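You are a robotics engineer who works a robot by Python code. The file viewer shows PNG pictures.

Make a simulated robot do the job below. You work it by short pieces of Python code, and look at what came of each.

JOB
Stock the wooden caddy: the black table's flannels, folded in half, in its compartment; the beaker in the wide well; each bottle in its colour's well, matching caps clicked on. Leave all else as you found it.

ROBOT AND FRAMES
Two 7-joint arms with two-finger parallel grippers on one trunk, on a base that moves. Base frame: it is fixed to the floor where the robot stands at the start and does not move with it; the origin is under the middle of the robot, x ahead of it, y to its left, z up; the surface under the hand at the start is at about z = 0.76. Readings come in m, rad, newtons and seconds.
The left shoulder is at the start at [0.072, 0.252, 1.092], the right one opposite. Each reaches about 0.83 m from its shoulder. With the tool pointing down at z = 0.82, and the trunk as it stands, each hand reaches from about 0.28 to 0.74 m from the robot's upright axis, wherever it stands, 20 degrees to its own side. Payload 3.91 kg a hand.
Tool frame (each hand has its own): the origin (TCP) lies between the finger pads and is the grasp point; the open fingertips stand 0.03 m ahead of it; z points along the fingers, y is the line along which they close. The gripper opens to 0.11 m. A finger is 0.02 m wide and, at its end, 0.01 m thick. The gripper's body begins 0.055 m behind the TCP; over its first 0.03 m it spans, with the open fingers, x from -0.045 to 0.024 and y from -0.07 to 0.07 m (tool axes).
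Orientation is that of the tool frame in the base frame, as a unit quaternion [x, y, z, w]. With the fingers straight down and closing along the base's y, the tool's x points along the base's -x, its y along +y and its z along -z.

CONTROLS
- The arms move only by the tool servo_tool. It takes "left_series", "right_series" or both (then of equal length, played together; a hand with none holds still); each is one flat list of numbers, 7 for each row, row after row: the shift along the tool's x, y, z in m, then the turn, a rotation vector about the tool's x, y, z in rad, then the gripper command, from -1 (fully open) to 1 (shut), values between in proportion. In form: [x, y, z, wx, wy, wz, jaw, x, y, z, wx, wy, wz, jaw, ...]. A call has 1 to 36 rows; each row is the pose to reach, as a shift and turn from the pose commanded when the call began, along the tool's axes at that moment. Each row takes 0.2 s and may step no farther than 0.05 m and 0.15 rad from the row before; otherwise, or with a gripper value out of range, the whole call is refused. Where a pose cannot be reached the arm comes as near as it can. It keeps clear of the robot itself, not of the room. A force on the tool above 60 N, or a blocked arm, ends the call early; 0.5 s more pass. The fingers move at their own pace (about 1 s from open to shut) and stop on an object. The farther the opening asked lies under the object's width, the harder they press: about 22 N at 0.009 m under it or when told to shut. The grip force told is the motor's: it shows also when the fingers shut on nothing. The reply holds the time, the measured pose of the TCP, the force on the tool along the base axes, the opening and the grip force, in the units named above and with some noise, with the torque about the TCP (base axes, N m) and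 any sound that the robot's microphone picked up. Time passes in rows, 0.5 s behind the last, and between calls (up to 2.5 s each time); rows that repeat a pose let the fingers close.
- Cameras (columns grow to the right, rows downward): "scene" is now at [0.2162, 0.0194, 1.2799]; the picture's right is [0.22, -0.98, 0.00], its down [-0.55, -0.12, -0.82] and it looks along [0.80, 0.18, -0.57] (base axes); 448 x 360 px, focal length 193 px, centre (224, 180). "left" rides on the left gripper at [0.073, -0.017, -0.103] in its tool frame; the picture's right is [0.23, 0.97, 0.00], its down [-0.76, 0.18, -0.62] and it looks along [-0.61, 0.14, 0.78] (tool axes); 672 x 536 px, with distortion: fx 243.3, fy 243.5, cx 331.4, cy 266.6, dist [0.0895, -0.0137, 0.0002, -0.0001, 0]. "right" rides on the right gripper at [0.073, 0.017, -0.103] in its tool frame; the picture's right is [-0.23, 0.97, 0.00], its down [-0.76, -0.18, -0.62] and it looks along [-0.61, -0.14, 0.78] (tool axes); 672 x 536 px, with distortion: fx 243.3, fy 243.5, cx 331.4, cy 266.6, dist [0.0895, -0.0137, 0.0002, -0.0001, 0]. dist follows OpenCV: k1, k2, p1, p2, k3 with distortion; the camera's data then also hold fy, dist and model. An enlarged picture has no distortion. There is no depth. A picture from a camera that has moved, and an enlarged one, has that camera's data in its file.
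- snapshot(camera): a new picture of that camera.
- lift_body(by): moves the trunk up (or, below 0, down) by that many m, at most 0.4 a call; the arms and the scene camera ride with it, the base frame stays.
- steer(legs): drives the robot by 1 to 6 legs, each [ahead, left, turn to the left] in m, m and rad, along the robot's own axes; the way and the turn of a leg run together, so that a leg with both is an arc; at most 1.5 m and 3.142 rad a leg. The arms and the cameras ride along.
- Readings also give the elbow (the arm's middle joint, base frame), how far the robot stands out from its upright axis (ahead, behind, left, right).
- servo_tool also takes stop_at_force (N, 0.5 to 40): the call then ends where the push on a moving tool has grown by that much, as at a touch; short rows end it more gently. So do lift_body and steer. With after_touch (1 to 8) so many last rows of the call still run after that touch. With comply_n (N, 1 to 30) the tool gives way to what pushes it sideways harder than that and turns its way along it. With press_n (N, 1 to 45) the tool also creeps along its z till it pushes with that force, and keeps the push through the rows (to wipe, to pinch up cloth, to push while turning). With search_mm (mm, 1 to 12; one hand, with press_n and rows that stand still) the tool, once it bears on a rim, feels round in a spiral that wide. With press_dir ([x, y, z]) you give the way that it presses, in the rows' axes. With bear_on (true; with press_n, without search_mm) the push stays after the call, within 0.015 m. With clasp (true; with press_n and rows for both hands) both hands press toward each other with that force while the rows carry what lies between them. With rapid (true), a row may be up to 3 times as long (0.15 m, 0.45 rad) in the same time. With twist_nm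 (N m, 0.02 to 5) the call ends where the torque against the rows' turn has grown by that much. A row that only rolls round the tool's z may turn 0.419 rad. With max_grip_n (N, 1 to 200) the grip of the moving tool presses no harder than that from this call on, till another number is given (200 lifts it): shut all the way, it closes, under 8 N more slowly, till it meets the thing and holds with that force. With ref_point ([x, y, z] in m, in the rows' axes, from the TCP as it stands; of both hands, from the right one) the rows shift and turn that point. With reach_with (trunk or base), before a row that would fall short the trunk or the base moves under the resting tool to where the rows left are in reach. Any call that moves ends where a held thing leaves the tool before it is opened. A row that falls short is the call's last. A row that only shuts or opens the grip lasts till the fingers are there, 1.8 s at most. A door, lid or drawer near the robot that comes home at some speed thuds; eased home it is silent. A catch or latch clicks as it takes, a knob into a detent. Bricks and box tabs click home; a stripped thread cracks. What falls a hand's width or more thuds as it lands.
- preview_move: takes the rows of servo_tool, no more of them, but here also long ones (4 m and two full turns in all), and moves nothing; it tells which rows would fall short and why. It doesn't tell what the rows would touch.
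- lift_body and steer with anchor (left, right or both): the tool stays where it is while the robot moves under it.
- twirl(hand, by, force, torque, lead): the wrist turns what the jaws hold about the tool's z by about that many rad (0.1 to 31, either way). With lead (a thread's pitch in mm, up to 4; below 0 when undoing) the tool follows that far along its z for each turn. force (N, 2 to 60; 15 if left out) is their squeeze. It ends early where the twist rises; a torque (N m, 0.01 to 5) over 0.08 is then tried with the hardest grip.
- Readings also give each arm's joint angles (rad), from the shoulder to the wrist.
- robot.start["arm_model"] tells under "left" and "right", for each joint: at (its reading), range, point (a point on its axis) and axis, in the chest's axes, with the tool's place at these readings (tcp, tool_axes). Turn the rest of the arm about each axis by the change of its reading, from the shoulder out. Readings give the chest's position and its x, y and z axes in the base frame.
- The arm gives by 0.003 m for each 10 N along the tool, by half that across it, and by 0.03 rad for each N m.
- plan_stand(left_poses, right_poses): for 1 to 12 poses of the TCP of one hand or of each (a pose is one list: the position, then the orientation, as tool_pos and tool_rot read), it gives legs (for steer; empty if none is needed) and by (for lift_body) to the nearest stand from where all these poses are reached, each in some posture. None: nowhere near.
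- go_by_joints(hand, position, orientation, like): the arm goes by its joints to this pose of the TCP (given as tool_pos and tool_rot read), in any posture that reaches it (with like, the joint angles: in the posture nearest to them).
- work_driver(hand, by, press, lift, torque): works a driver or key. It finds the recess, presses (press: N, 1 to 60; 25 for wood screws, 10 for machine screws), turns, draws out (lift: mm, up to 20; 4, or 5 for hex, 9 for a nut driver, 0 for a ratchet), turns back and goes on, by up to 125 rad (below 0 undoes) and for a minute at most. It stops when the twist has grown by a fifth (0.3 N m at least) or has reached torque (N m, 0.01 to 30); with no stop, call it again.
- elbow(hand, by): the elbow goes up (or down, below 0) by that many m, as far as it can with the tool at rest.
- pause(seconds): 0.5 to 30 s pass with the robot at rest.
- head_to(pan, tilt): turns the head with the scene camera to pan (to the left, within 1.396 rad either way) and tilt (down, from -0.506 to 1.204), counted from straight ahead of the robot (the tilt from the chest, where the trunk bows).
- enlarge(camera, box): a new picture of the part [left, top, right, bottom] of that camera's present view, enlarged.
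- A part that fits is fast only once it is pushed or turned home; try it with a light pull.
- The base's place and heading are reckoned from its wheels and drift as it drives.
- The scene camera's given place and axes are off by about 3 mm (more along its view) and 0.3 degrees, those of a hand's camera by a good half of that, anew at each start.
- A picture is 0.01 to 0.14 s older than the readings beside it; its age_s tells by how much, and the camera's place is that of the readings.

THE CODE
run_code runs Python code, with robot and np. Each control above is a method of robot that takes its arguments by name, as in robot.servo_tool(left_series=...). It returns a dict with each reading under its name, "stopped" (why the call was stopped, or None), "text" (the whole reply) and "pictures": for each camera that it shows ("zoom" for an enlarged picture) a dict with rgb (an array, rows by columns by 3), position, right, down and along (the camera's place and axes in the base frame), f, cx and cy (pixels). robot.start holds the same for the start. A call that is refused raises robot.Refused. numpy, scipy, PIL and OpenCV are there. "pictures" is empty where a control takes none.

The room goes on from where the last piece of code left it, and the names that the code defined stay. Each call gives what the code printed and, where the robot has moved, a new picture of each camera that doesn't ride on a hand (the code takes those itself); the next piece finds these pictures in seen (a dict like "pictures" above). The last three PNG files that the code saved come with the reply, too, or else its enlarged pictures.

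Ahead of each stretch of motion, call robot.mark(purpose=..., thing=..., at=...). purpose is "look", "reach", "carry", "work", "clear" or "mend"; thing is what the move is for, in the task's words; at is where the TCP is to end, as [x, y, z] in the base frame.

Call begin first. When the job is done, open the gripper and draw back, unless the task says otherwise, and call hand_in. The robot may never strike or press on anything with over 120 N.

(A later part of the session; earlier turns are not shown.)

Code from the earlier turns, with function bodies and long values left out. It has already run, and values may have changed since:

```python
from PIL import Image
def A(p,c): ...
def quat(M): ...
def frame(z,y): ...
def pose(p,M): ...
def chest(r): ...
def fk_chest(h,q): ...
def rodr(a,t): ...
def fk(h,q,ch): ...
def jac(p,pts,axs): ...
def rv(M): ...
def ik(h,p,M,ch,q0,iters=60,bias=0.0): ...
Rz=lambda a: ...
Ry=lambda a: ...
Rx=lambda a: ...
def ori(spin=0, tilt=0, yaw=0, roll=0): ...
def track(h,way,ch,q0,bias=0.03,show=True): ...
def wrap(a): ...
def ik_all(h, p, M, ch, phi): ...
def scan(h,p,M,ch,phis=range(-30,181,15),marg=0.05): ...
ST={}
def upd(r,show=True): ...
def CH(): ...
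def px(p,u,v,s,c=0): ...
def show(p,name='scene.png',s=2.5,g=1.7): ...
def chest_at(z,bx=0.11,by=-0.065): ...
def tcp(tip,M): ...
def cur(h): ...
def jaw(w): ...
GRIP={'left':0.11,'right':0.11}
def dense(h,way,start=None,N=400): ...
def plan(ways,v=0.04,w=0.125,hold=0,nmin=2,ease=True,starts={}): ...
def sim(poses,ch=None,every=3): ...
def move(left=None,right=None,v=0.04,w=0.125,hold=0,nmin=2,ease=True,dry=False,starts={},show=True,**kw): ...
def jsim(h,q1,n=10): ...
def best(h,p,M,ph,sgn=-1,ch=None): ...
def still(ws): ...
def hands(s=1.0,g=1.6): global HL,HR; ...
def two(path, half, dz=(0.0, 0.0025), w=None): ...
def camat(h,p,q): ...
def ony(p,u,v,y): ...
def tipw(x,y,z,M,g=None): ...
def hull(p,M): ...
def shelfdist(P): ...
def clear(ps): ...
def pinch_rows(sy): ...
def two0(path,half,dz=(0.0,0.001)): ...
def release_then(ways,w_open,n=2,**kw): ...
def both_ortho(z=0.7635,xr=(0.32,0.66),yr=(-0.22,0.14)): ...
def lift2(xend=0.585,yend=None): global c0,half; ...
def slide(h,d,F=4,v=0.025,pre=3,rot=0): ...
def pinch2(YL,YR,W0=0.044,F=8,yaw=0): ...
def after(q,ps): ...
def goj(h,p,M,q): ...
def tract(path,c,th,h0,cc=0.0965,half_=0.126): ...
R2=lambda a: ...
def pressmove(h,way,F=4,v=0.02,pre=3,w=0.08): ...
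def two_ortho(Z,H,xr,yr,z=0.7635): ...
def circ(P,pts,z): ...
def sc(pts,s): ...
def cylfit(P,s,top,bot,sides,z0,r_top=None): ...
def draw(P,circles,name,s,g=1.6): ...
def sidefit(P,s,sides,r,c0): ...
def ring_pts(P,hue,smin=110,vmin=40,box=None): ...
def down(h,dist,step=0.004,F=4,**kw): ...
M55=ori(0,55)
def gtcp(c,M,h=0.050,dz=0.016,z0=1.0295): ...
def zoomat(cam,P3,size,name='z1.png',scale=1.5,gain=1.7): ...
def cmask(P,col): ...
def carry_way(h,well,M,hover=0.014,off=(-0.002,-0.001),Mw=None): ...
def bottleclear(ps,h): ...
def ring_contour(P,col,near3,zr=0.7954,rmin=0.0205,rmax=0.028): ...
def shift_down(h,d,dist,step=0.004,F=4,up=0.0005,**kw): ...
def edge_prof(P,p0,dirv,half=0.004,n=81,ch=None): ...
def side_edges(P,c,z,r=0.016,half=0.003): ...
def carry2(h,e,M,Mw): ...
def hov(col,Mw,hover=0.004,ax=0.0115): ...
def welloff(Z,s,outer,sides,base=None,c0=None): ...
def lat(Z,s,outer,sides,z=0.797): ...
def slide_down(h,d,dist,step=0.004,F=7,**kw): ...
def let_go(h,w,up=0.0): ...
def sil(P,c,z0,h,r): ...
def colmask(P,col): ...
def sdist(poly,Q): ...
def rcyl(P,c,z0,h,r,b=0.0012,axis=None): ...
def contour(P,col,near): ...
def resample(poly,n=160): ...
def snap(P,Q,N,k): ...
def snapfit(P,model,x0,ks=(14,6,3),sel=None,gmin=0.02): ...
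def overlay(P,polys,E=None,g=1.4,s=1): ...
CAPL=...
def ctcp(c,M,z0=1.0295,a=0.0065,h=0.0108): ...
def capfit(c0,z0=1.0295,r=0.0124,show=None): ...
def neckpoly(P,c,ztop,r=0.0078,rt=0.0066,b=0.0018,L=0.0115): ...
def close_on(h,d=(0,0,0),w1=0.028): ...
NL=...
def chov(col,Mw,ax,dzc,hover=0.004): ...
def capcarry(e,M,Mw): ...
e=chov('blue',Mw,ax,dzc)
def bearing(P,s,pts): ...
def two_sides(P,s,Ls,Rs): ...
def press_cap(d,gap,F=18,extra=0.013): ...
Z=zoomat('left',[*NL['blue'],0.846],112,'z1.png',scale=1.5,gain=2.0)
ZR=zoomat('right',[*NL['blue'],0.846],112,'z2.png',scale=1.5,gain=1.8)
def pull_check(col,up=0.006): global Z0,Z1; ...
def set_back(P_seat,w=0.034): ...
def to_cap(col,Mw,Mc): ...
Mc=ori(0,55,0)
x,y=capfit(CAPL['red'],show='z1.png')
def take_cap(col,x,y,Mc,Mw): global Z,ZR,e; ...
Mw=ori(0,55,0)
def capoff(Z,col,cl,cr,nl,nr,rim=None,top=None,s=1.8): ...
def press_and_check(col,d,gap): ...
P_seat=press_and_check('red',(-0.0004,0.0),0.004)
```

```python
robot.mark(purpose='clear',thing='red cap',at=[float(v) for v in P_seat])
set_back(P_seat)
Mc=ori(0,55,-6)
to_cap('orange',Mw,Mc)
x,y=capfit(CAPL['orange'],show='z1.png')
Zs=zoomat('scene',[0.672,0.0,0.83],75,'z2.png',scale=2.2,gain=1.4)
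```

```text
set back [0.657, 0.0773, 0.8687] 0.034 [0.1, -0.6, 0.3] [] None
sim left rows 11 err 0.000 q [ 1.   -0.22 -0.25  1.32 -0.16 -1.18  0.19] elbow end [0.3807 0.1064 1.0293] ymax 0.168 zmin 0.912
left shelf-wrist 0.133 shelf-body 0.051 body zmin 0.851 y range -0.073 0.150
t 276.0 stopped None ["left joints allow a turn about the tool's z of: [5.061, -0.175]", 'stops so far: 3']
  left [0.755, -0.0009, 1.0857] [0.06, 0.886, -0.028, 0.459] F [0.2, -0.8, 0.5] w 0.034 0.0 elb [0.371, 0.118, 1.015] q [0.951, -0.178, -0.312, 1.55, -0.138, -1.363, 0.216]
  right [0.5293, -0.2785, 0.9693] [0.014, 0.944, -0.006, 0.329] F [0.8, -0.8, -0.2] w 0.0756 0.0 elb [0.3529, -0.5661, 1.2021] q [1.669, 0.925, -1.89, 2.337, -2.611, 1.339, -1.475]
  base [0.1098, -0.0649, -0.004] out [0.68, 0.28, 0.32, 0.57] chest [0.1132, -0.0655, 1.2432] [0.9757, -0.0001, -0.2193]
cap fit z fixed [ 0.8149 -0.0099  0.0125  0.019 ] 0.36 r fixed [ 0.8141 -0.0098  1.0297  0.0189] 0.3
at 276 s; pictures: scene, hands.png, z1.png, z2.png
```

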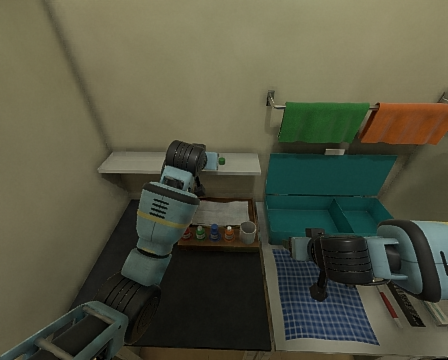

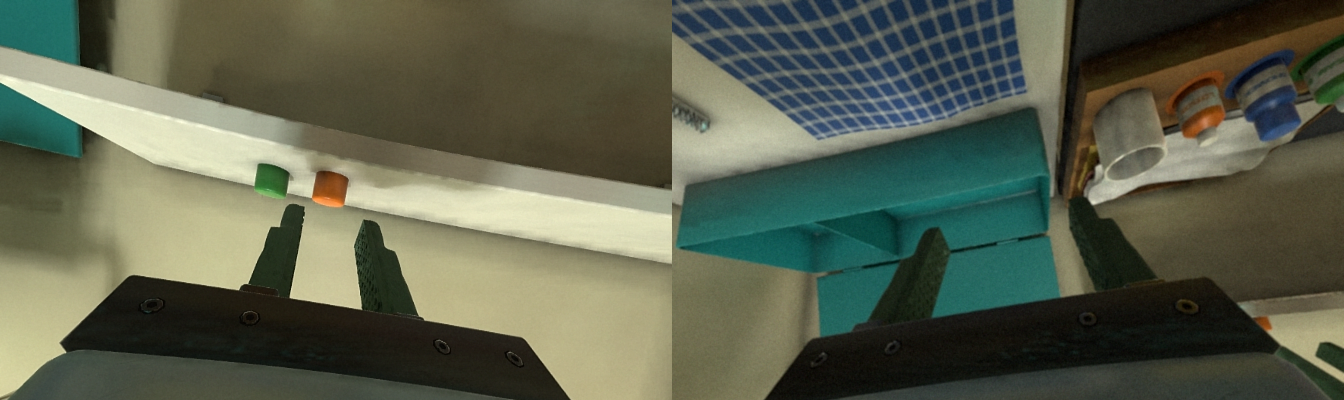

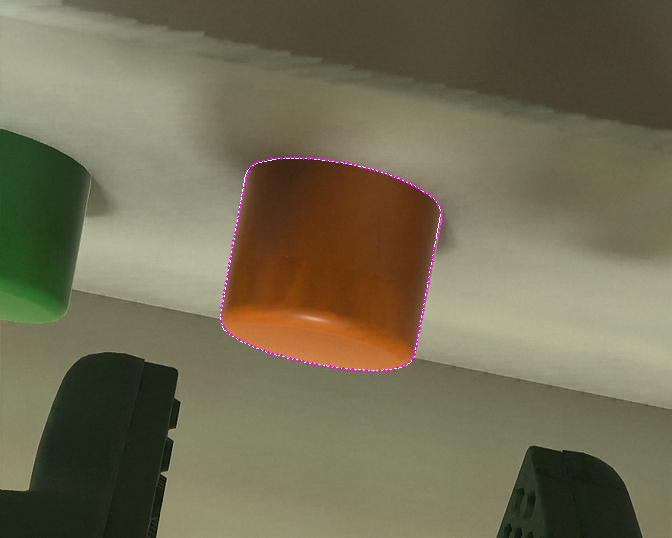

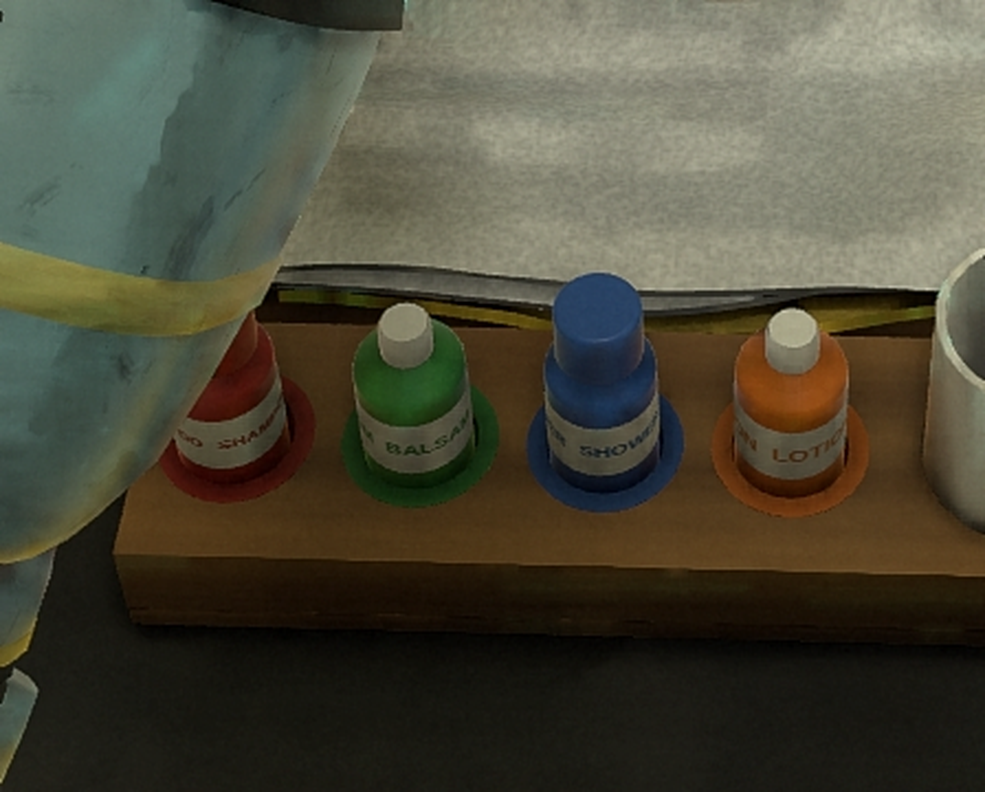

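```python
Mw=ori(0,55,-20)
take_cap('orange',x,y,Mc,Mw)
ZR=zoomat('right',[*NL['orange'],0.858],112,'z2.png',scale=1.8,gain=1.6)
```

```text
at [0.7977, -0.0082, 1.0579] [ 0.7975 -0.0079  1.057 ] [0.2, -0.5, 0.2]
closed 0.0239 [0.7974, -0.0083, 1.0571] [0.2, -0.8, 0.3]
0.01710952990136499 0.02739999999999987
sim left rows 12 err 0.000 q [ 0.49 -0.11 -0.51  1.51 -0.13 -0.85  0.2 ] elbow end [0.2444 0.135  0.9281] ymax 0.135 zmin 0.928
left shelf-wrist 0.145 shelf-body 0.064 body zmin 0.831 y range -0.135 0.072
t 281.1 stopped None ["left joints allow a turn about the tool's z of: [5.411, 0.0]", 'stops so far: 3']
  left [0.6528, -0.0768, 0.8846] [0.169, 0.871, -0.09, 0.453] F [0.3, -0.4, 0.3] w 0.0239 21.6 elb [0.2469, 0.133, 0.9299] q [0.496, -0.117, -0.506, 1.581, -0.108, -0.927, 0.171]
  right [0.5294, -0.2786, 0.9694] [0.015, 0.944, -0.006, 0.329] F [0.5, -0.9, -0.4] w 0.0756 0.1 elb [0.3529, -0.5661, 1.2021] q [1.669, 0.925, -1.89, 2.337, -2.611, 1.339, -1.475]
  base [0.1098, -0.0649, -0.004] out [0.58, 0.28, 0.31, 0.57] chest [0.1133, -0.0656, 1.2432] [0.9757, -0.0001, -0.2193]
at 281 s; pictures: scene, hands.png, z1.png, z2.png
```

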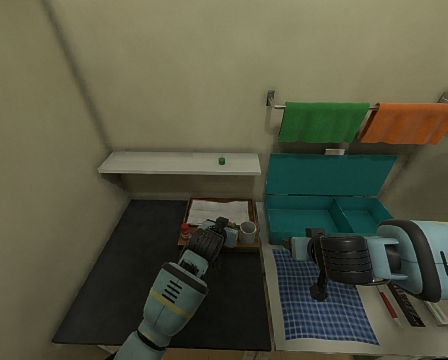

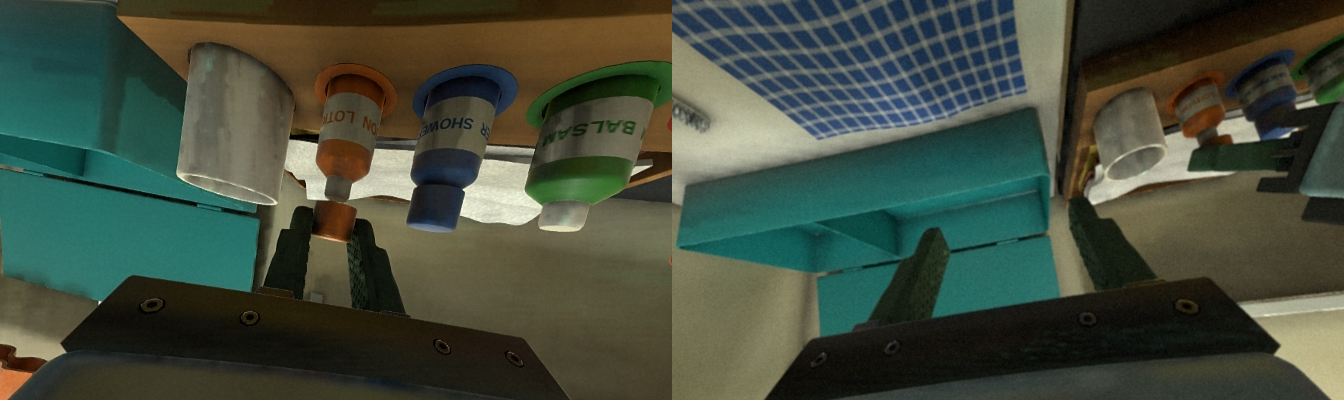

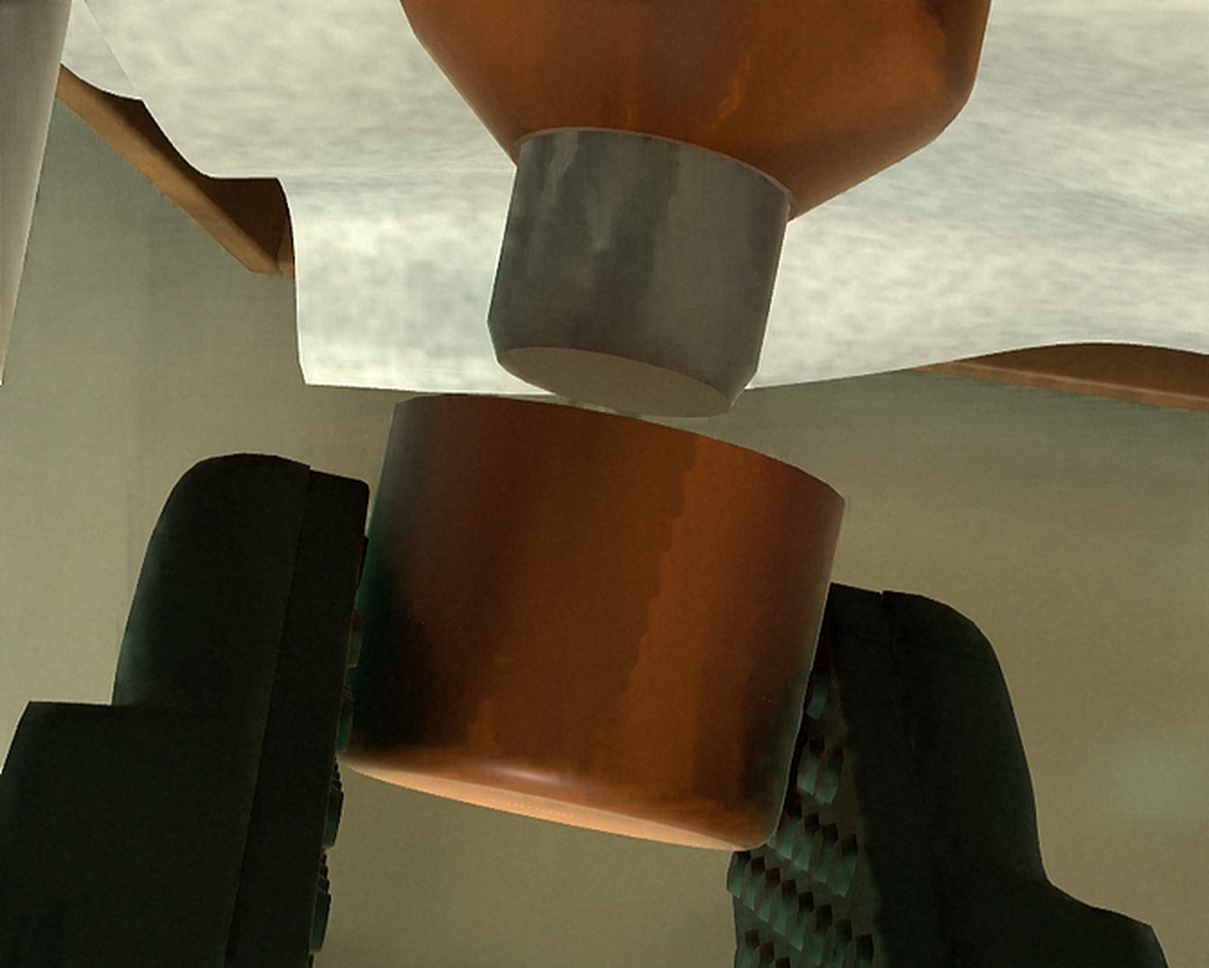

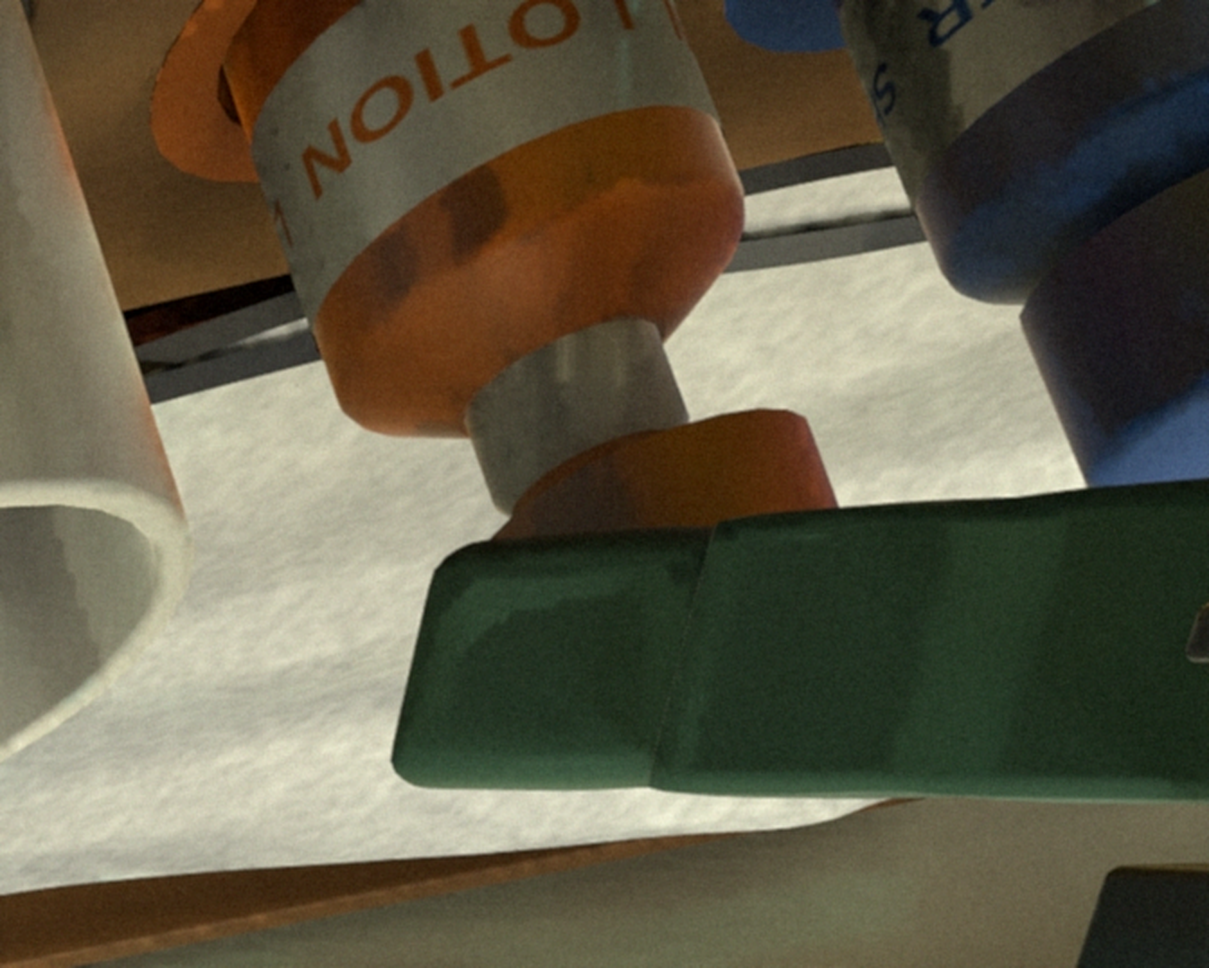

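```python
N_,C_=capoff(Z,'orange',[(393,412),(381,480),(371,535)],[(843,507),(830,583),(814,655)],[(515,172),(500,255),(489,315)],[(787,225),(772,298),(759,362)],
  rim=[(413,398),(465,394),(550,402),(640,419),(720,440),(795,466),(835,490)],top=[(498,360),(535,347),(595,349),(660,366),(710,386),(731,406),(700,417),(620,413),(530,383)])
o=np.array(Z['position']); u=(N_-o[:2])/np.linalg.norm(N_-o[:2]); n1=np.array([-u[1],u[0]]); d1=n1@(N_-C_)
oR=np.array(ZR['position']); nmR,nhR,a,b=two_sides(ZR,1.8,[(468,430),(492,497)],[(664,350),(687,410)]); DR=np.linalg.norm(NL['orange']+[0.003,0.0015]-oR[:2])
cb=bearing(ZR,1.8,[(810,430),(836,502)]); cmR=cb.mean()-np.arcsin(0.01235/DR); n2=np.array([-np.sin(nmR),np.cos(nmR)]); d2=DR*(nmR-cmR)
d=np.linalg.solve(np.array([n1,n2]),[d1,d2]); print(DR*np.sin(nhR),d1,d2,d)
if np.linalg.norm(d)<0.003 and np.linalg.norm(d-(N_-C_))<0.002:
    P_seat=press_and_check('orange',d,0.0045)
```

```text
spread 0.00026464433033795975 0.0007581153785129746 0.00022927681327222782 0.0006487341117626944
neck [ 0.6692 -0.084 ] expected [ 0.6693 -0.0836] cap [ 0.6677 -0.0826] ahead of TCP 0.0160 shift [ 0.0015 -0.0014]
rim 0.8574 [ 0.6677 -0.0832  0.0128]
top 0.8528 [ 0.6691 -0.0841  0.0066]
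0.007413323688844642 -0.0009177225979568591 -0.0018797344885756846 [ 0.0014 -0.0013]
t 283.9 stopped None ["left joints allow a turn about the tool's z of: [5.411, 0.0]", 'heard: snap', 'stops so far: 3']
  left [0.6547, -0.0786, 0.8686] [0.168, 0.866, -0.092, 0.462] F [-1.4, 0.3, 16.7] w 0.0239 22.0 elb [0.245, 0.133, 0.929] q [0.487, -0.117, -0.504, 1.525, -0.12, -0.845, 0.18]
  right [0.528, -0.2788, 0.9692] [0.014, 0.944, -0.006, 0.329] F [0.6, -0.7, -0.1] w 0.0756 0.1 elb [0.3529, -0.5661, 1.2021] q [1.667, 0.923, -1.89, 2.335, -2.613, 1.337, -1.473]
  base [0.1098, -0.0649, -0.004] out [0.58, 0.28, 0.31, 0.57] chest [0.1115, -0.0656, 1.2436] [0.9761, -0.0001, -0.2174]
moved [ 0.0019 -0.0018 -0.016 ] [-0.02, -0.13, 0.04]
pull [ 0.0002 -0.0001  0.0003] [-0.2, -0.4, 9.3] [] None
at 285 s; pictures: scene, hands.png, z1.png
```

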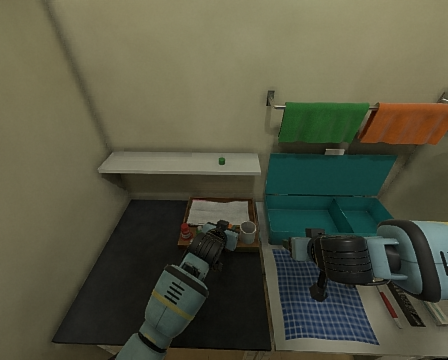

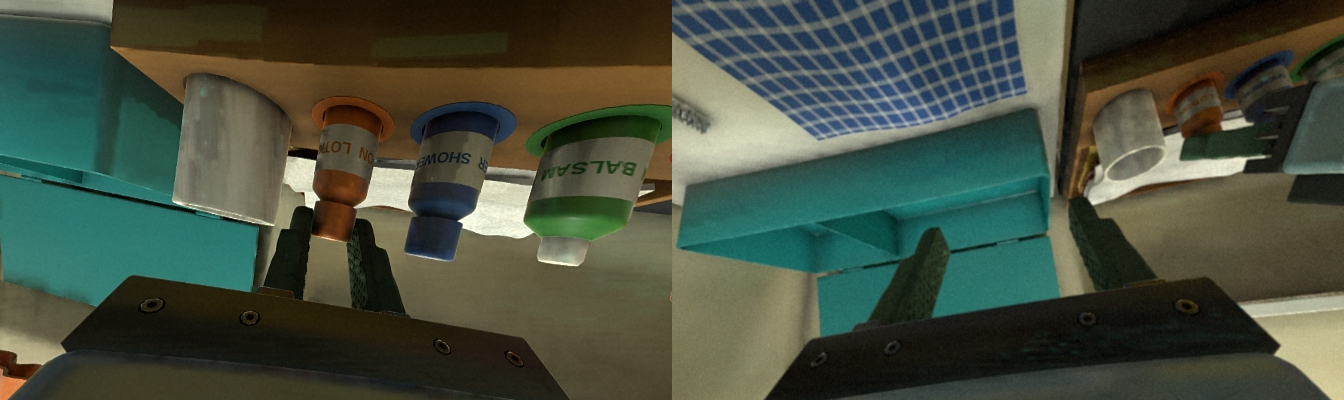

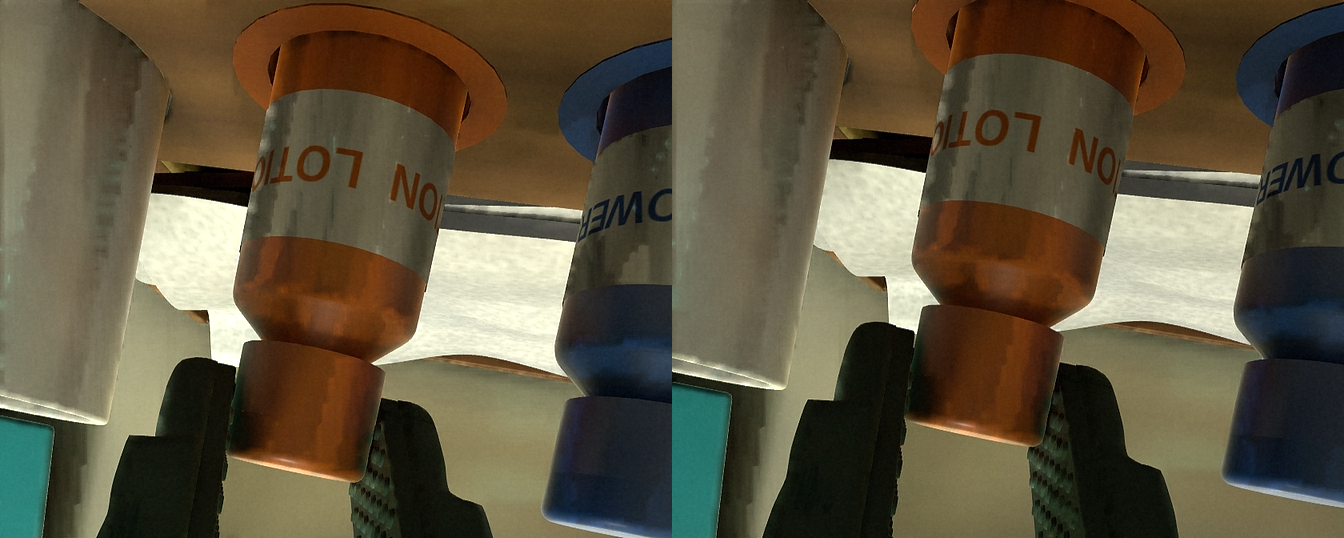

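```python
P_seat=pull_check('orange',0.0105)
```

```text
pull [-0.0002  0.0009  0.0068] [0.3, -0.6, -0.1] [] None
at 285 s; pictures: scene, hands.png, z1.png
```

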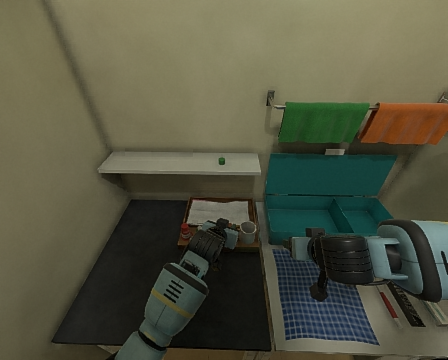

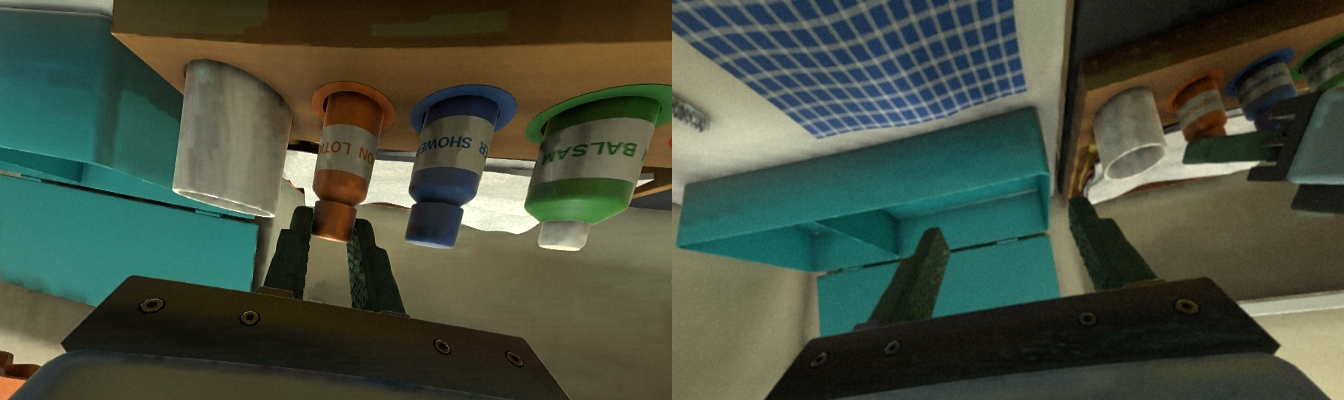

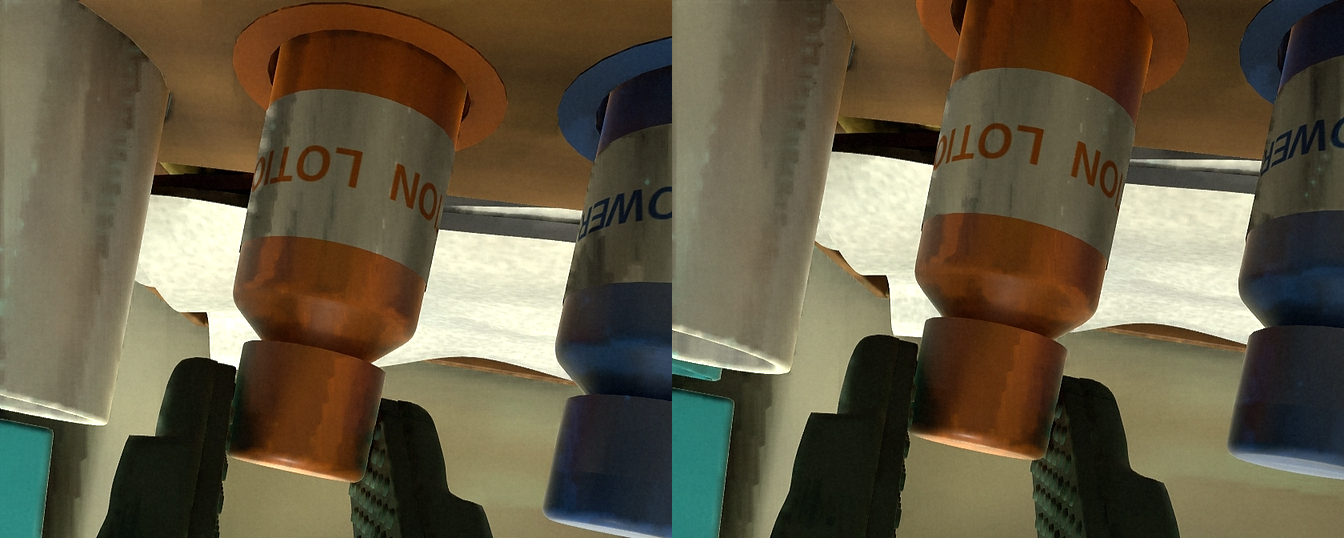

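```python
robot.mark(purpose='clear',thing='orange cap',at=[float(v) for v in P_seat])
set_back(P_seat+[0,0,0.0004])
Mc=ori(0,55,-14)
to_cap('green',Mw,Mc)
x,y=capfit(CAPL['green'],show='z1.png')
Zs=zoomat('scene',[0.672,-0.04,0.83],90,'z2.png',scale=2.2,gain=1.4)
```

```text
set back [0.6547, -0.078, 0.8688] 0.034 [0.1, -0.5, 0.5] [] None
sim left rows 11 err 0.000 q [ 1.07 -0.23 -0.29  1.18 -0.04 -1.1   0.13] elbow end [0.3939 0.1014 1.0491] ymax 0.137 zmin 0.925
left shelf-wrist 0.122 shelf-body 0.039 body zmin 0.851 y range -0.130 0.049
t 288.9 stopped None ["left joints allow a turn about the tool's z of: [4.887, -0.349]", 'stops so far: 3']
  left [0.768, -0.0394, 1.0856] [0.122, 0.879, -0.064, 0.457] F [0.1, -0.5, 0.5] w 0.034 0.0 elb [0.3849, 0.121, 1.0299] q [1.016, -0.166, -0.367, 1.44, 0.005, -1.285, 0.176]
  right [0.5292, -0.279, 0.9692] [0.014, 0.944, -0.006, 0.329] F [0.7, -0.9, -0.3] w 0.0756 0.0 elb [0.3529, -0.5661, 1.2021] q [1.669, 0.925, -1.89, 2.337, -2.611, 1.339, -1.475]
  base [0.1098, -0.0649, -0.004] out [0.7, 0.28, 0.32, 0.57] chest [0.1132, -0.0656, 1.2434] [0.9756, -0.0001, -0.2194]
cap fit z fixed [ 0.8249 -0.0562  0.0124  0.0188] 0.48 r fixed [ 0.8251 -0.0563  1.0294  0.0188] 0.47
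at 289 s; pictures: scene, hands.png, z1.png, z2.png
```

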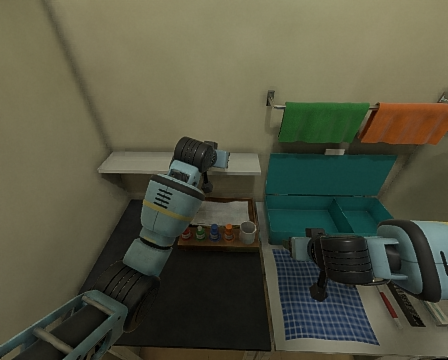

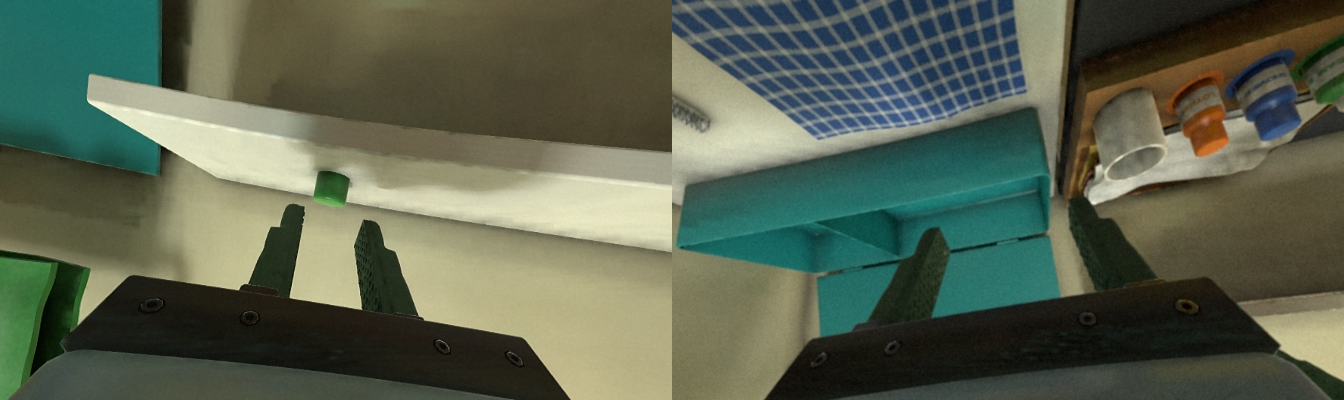

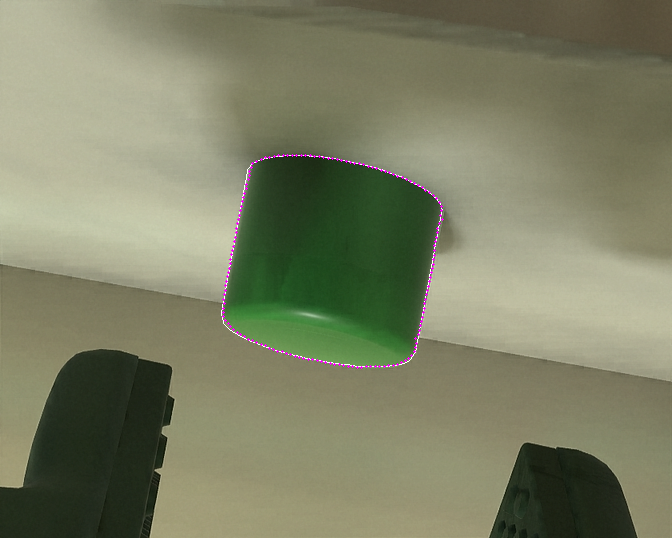

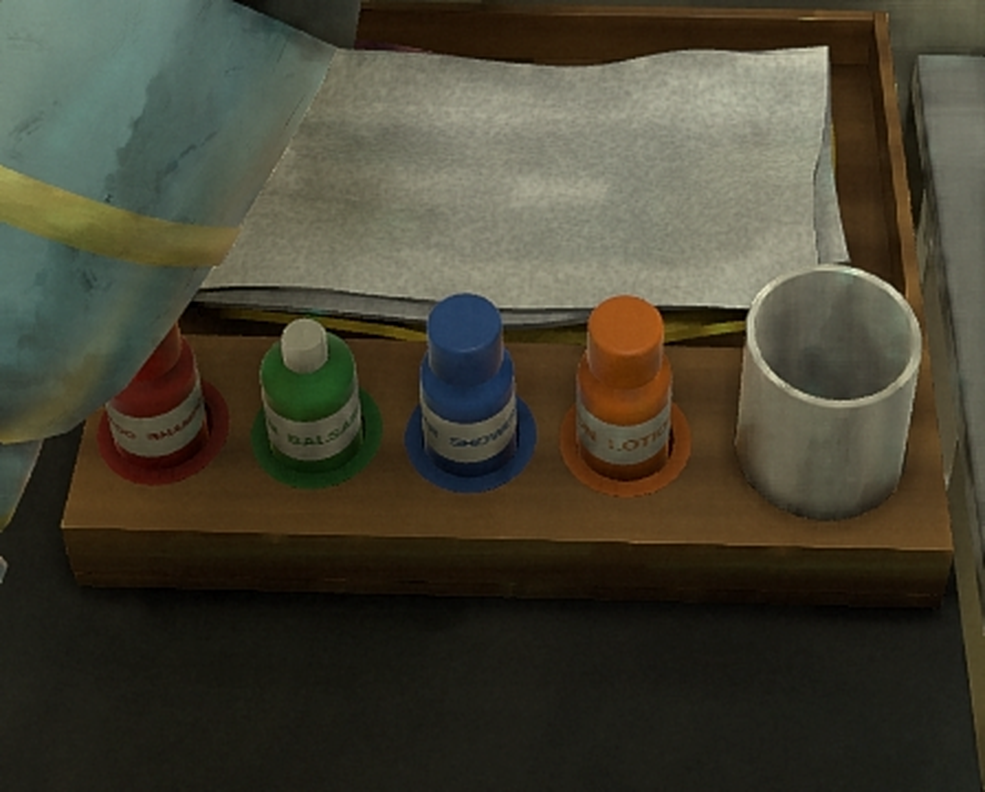

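```python
Mw=ori(0,55,-4)
take_cap('green',x,y,Mc,Mw)
```

```text
at [0.8082, -0.0525, 1.0565] [ 0.8084 -0.052   1.057 ] [0.0, -0.7, 0.1]
closed 0.0237 [0.8081, -0.0526, 1.0565] [0.1, -0.5, 0.0]
0.017242309190929207 0.026799999999999935
sim left rows 12 err 0.000 q [ 0.41 -0.01 -0.43  1.65 -0.28 -0.93  0.42] elbow end [0.2232 0.1706 0.9177] ymax 0.171 zmin 0.918
left shelf-wrist 0.135 shelf-body 0.053 body zmin 0.830 y range -0.115 0.104
t 294.1 stopped None ["left joints allow a turn about the tool's z of: [5.411, -0.349]", 'stops so far: 3']
  left [0.6539, 0.026, 0.8839] [0.045, 0.885, -0.023, 0.463] F [0.2, -0.5, 0.7] w 0.0237 22.0 elb [0.2281, 0.1708, 0.9188] q [0.429, -0.009, -0.433, 1.717, -0.258, -1.004, 0.396]
  right [0.5292, -0.279, 0.9694] [0.014, 0.944, -0.006, 0.329] F [0.7, -0.8, -0.3] w 0.0756 0.1 elb [0.3529, -0.5661, 1.2021] q [1.67, 0.925, -1.888, 2.339, -2.611, 1.339, -1.475]
  base [0.1098, -0.0649, -0.004] out [0.58, 0.28, 0.31, 0.57] chest [0.1134, -0.0656, 1.2431] [0.9754, -0.0001, -0.2202]
at 294 s; pictures: scene, hands.png, z1.png
```

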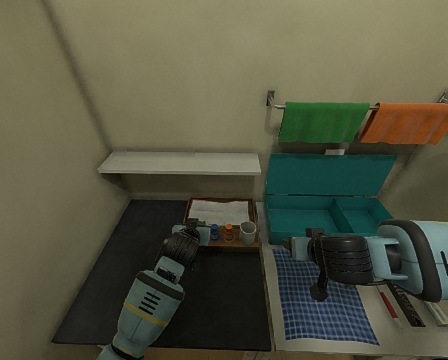

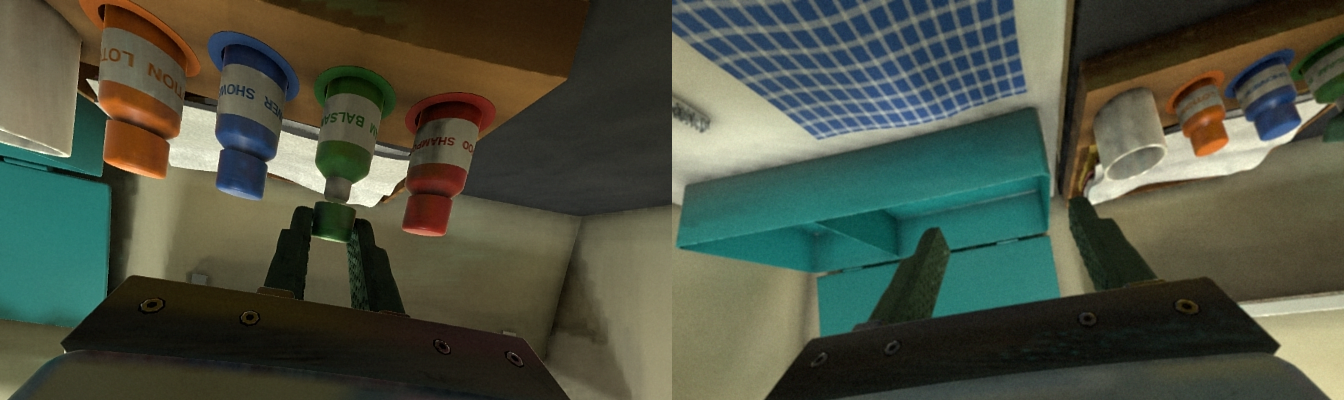

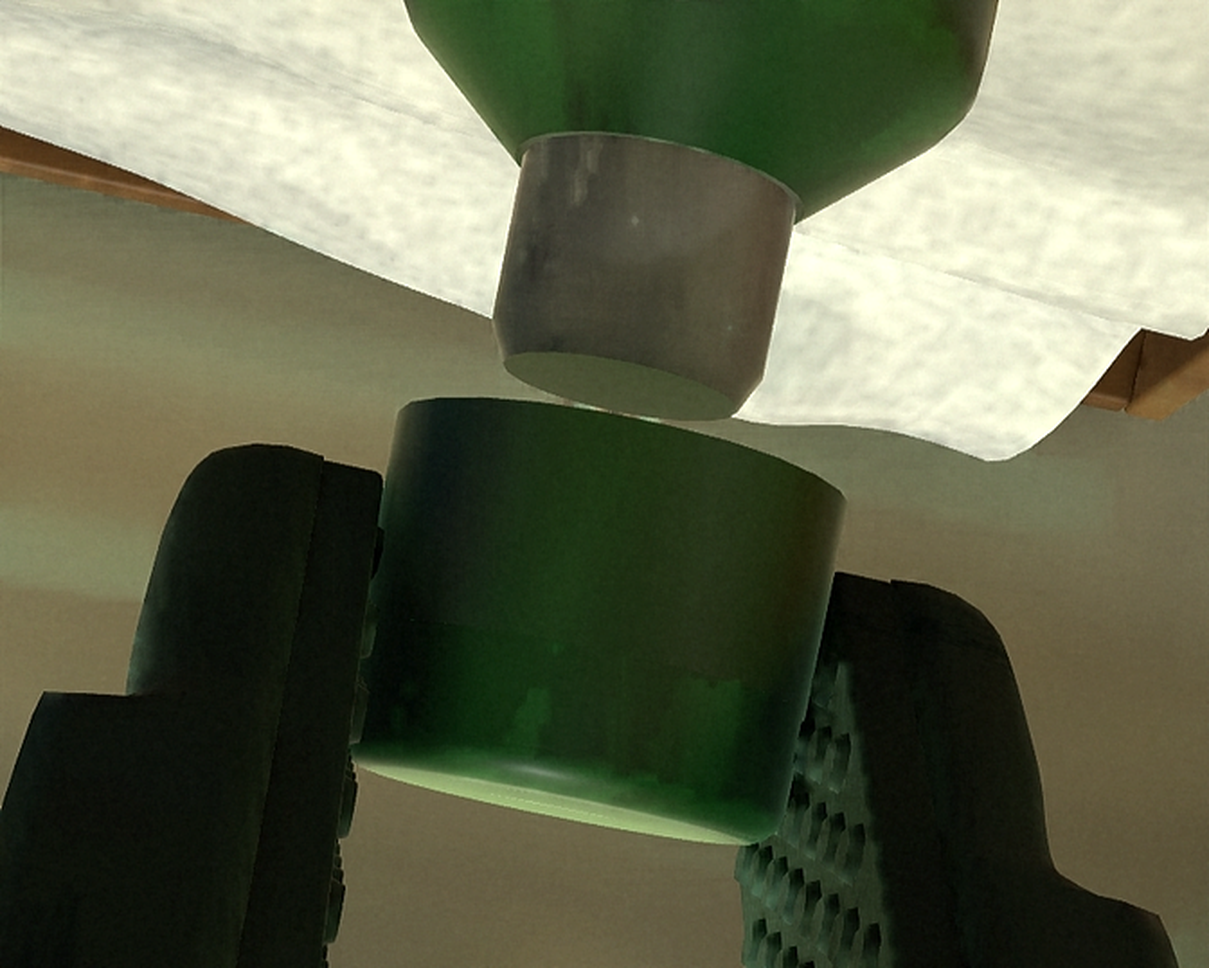

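```python
N_,C_=capoff(Z,'green',[(397,416),(387,475),(379,525)],[(845,505),(833,573),(818,645)],[(520,175),(505,255),(494,318)],[(793,226),(778,300),(765,368)],
  rim=[(415,402),(470,398),(550,403),(640,419),(720,438),(795,465),(836,488)],top=[(503,365),(540,352),(600,354),(665,370),(715,390),(736,410),(705,421),(625,415),(535,387)])
d=N_-C_; d[0]=0.6*d[0]+0.4*(NL['green'][0]-(cur('left')[0][0]+0.0168)); print(d)
if np.linalg.norm(d)<0.003:
    robot.mark(purpose='work',thing='green cap',at=[float(v) for v in cur('left')[0]-[0,0,0.016]])
    r=press_cap(d,0.0045,F=16,extra=0.0162)
    if 'snap' in r['text'] and r['stopped']: P_seat=pull_check('green')
    else: hands(); zoomat('left',[*NL['green'],0.846],112,'z1.png',scale=1.5,gain=2.0)
```

```text
spread 0.0006194279530063185 0.0004797051499046412 0.00017754427865123573 0.0004753166708292844
neck [0.6712 0.0239] expected [0.6712 0.024 ] cap [0.6712 0.0246] ahead of TCP 0.0173 shift [ 0.0001 -0.0007]
rim 0.857 [0.6715 0.0244 0.0123]
top 0.8532 [0.6709 0.0238 0.0066]
[ 0.0002 -0.0007]
t 297.4 stopped stopped in row 14 (left hand): the force on the tool changed by as much as was asked; the commanded pose now lies on the row's line, as far along as the tool got ["left joints allow a turn about the tool's z of: [5.411, -0.175]", 'heard: snap', 'stops so far: 3', "stopped in row 14 (left hand): the force on the tool changed by as much as was asked; the commanded pose now lies on the row's line, as far along as the tool got"]
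  left [0.655, 0.0245, 0.869] [0.045, 0.883, -0.025, 0.467] F [0.9, -0.7, 2.3] w 0.0237 22.3 elb [0.225, 0.1701, 0.9181] q [0.419, -0.012, -0.431, 1.676, -0.276, -0.942, 0.412]
  right [0.5292, -0.2789, 0.9686] [0.015, 0.944, -0.006, 0.329] F [0.7, -0.9, -0.4] w 0.0756 0.1 elb [0.3529, -0.566, 1.2009] q [1.669, 0.925, -1.89, 2.337, -2.613, 1.339, -1.473]
  base [0.1099, -0.0649, -0.004] out [0.58, 0.28, 0.31, 0.57] chest [0.1132, -0.0657, 1.243] [0.9753, -0.0002, -0.2207]
moved [ 0.0011 -0.0015 -0.0149] [0.04, -0.02, 0.06]
pull [-0.0004  0.0005  0.0048] [0.3, -0.7, -0.3] [] None
at 298 s; pictures: scene, hands.png, z1.png
```

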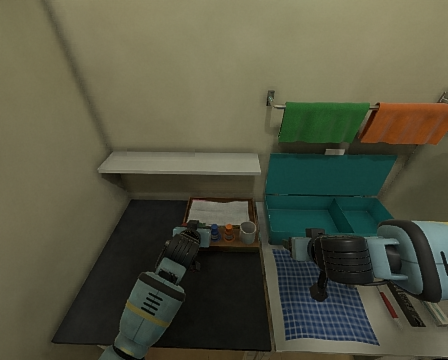

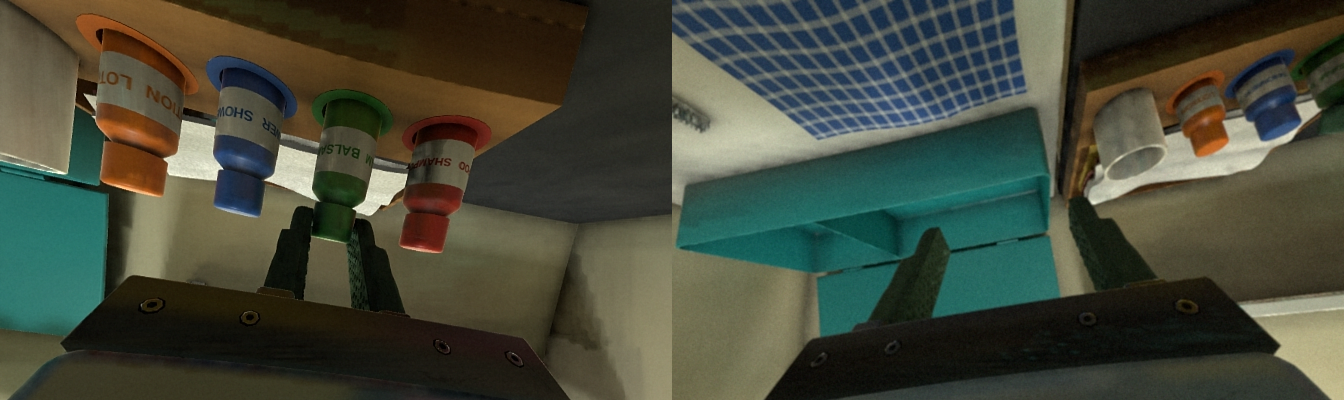

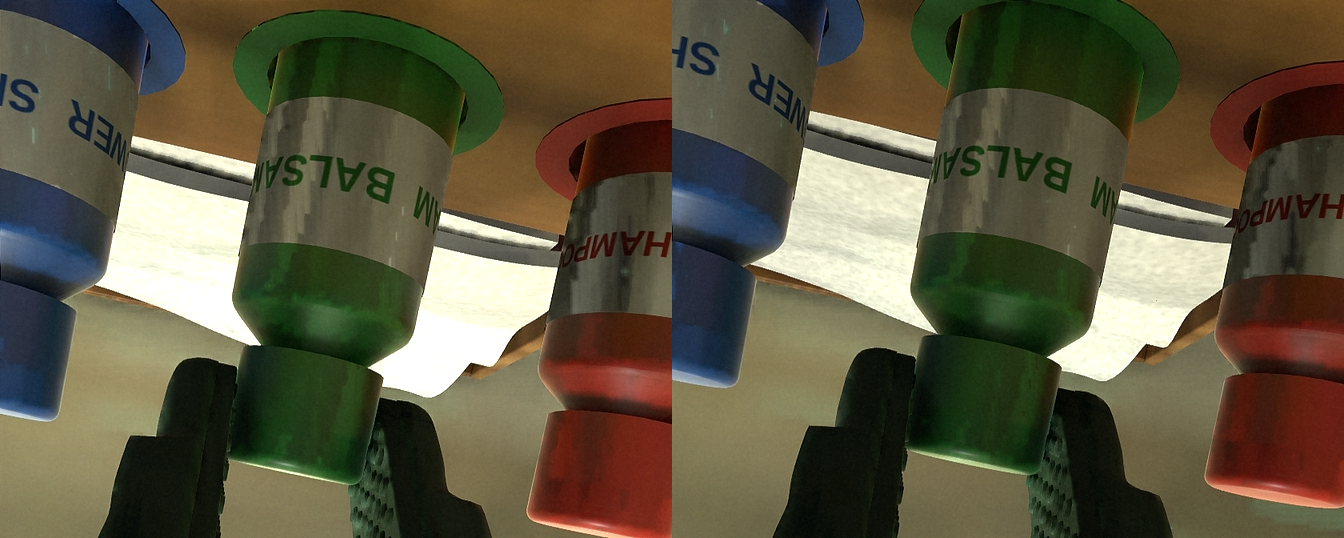

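```python
p=P_seat; end=np.array([0.585,0.17,0.99])
way=[(p-0.028*Mw[:,2]+[0,0,0.008],Mw,0.034),([0.605,0.07,0.945],Mw,0.05),(end,M55,0.08)]
out,ps=plan({'left':way}); sim(ps); t=robot.preview_move(**out)['text']; print(t); assert 'every row' in t
robot.mark(purpose='clear',thing='green cap',at=[float(v) for v in end])
set_back(P_seat)
move(left=way,v=0.035)
hands()
Zs=zoomat('scene',[0.76,-0.035,0.80],105,'z1.png',scale=2.8,gain=1.4)
S=robot.snapshot(camera='scene')['pictures']['scene']; Image.fromarray(S['rgb']).resize((1344,1080),Image.LANCZOS).save('scene.png')
```

```text
sim left rows 8 err 0.000 q [ 0.32  0.23 -0.18  2.26  0.04 -1.37  0.26] elbow end [0.1936 0.2577 0.9179] ymax 0.258 zmin 0.912
every row is in reach
set back [0.6548, 0.0247, 0.8687] 0.0336 [0.3, -0.5, 0.3] [] None
t 301.6 stopped None ["left joints allow a turn about the tool's z of: [5.061, -0.698]", 'stops so far: 3']
  left [0.5839, 0.1709, 0.9905] [0.014, 0.887, -0.009, 0.462] F [0.5, -0.6, 0.0] w 0.0806 0.1 elb [0.192, 0.2559, 0.9169] q [0.312, 0.225, -0.164, 2.265, 0.045, -1.365, 0.253]
  right [0.5293, -0.2789, 0.9686] [0.015, 0.944, -0.006, 0.329] F [0.6, -0.7, -0.4] w 0.0756 0.1 elb [0.3529, -0.5661, 1.201] q [1.669, 0.925, -1.89, 2.337, -2.613, 1.339, -1.473]
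  base [0.1098, -0.0649, -0.004] out [0.51, 0.28, 0.38, 0.57] chest [0.1134, -0.0656, 1.2431] [0.9754, -0.0001, -0.2203]
at 302 s; pictures: scene, hands.png, z1.png, scene.png
```

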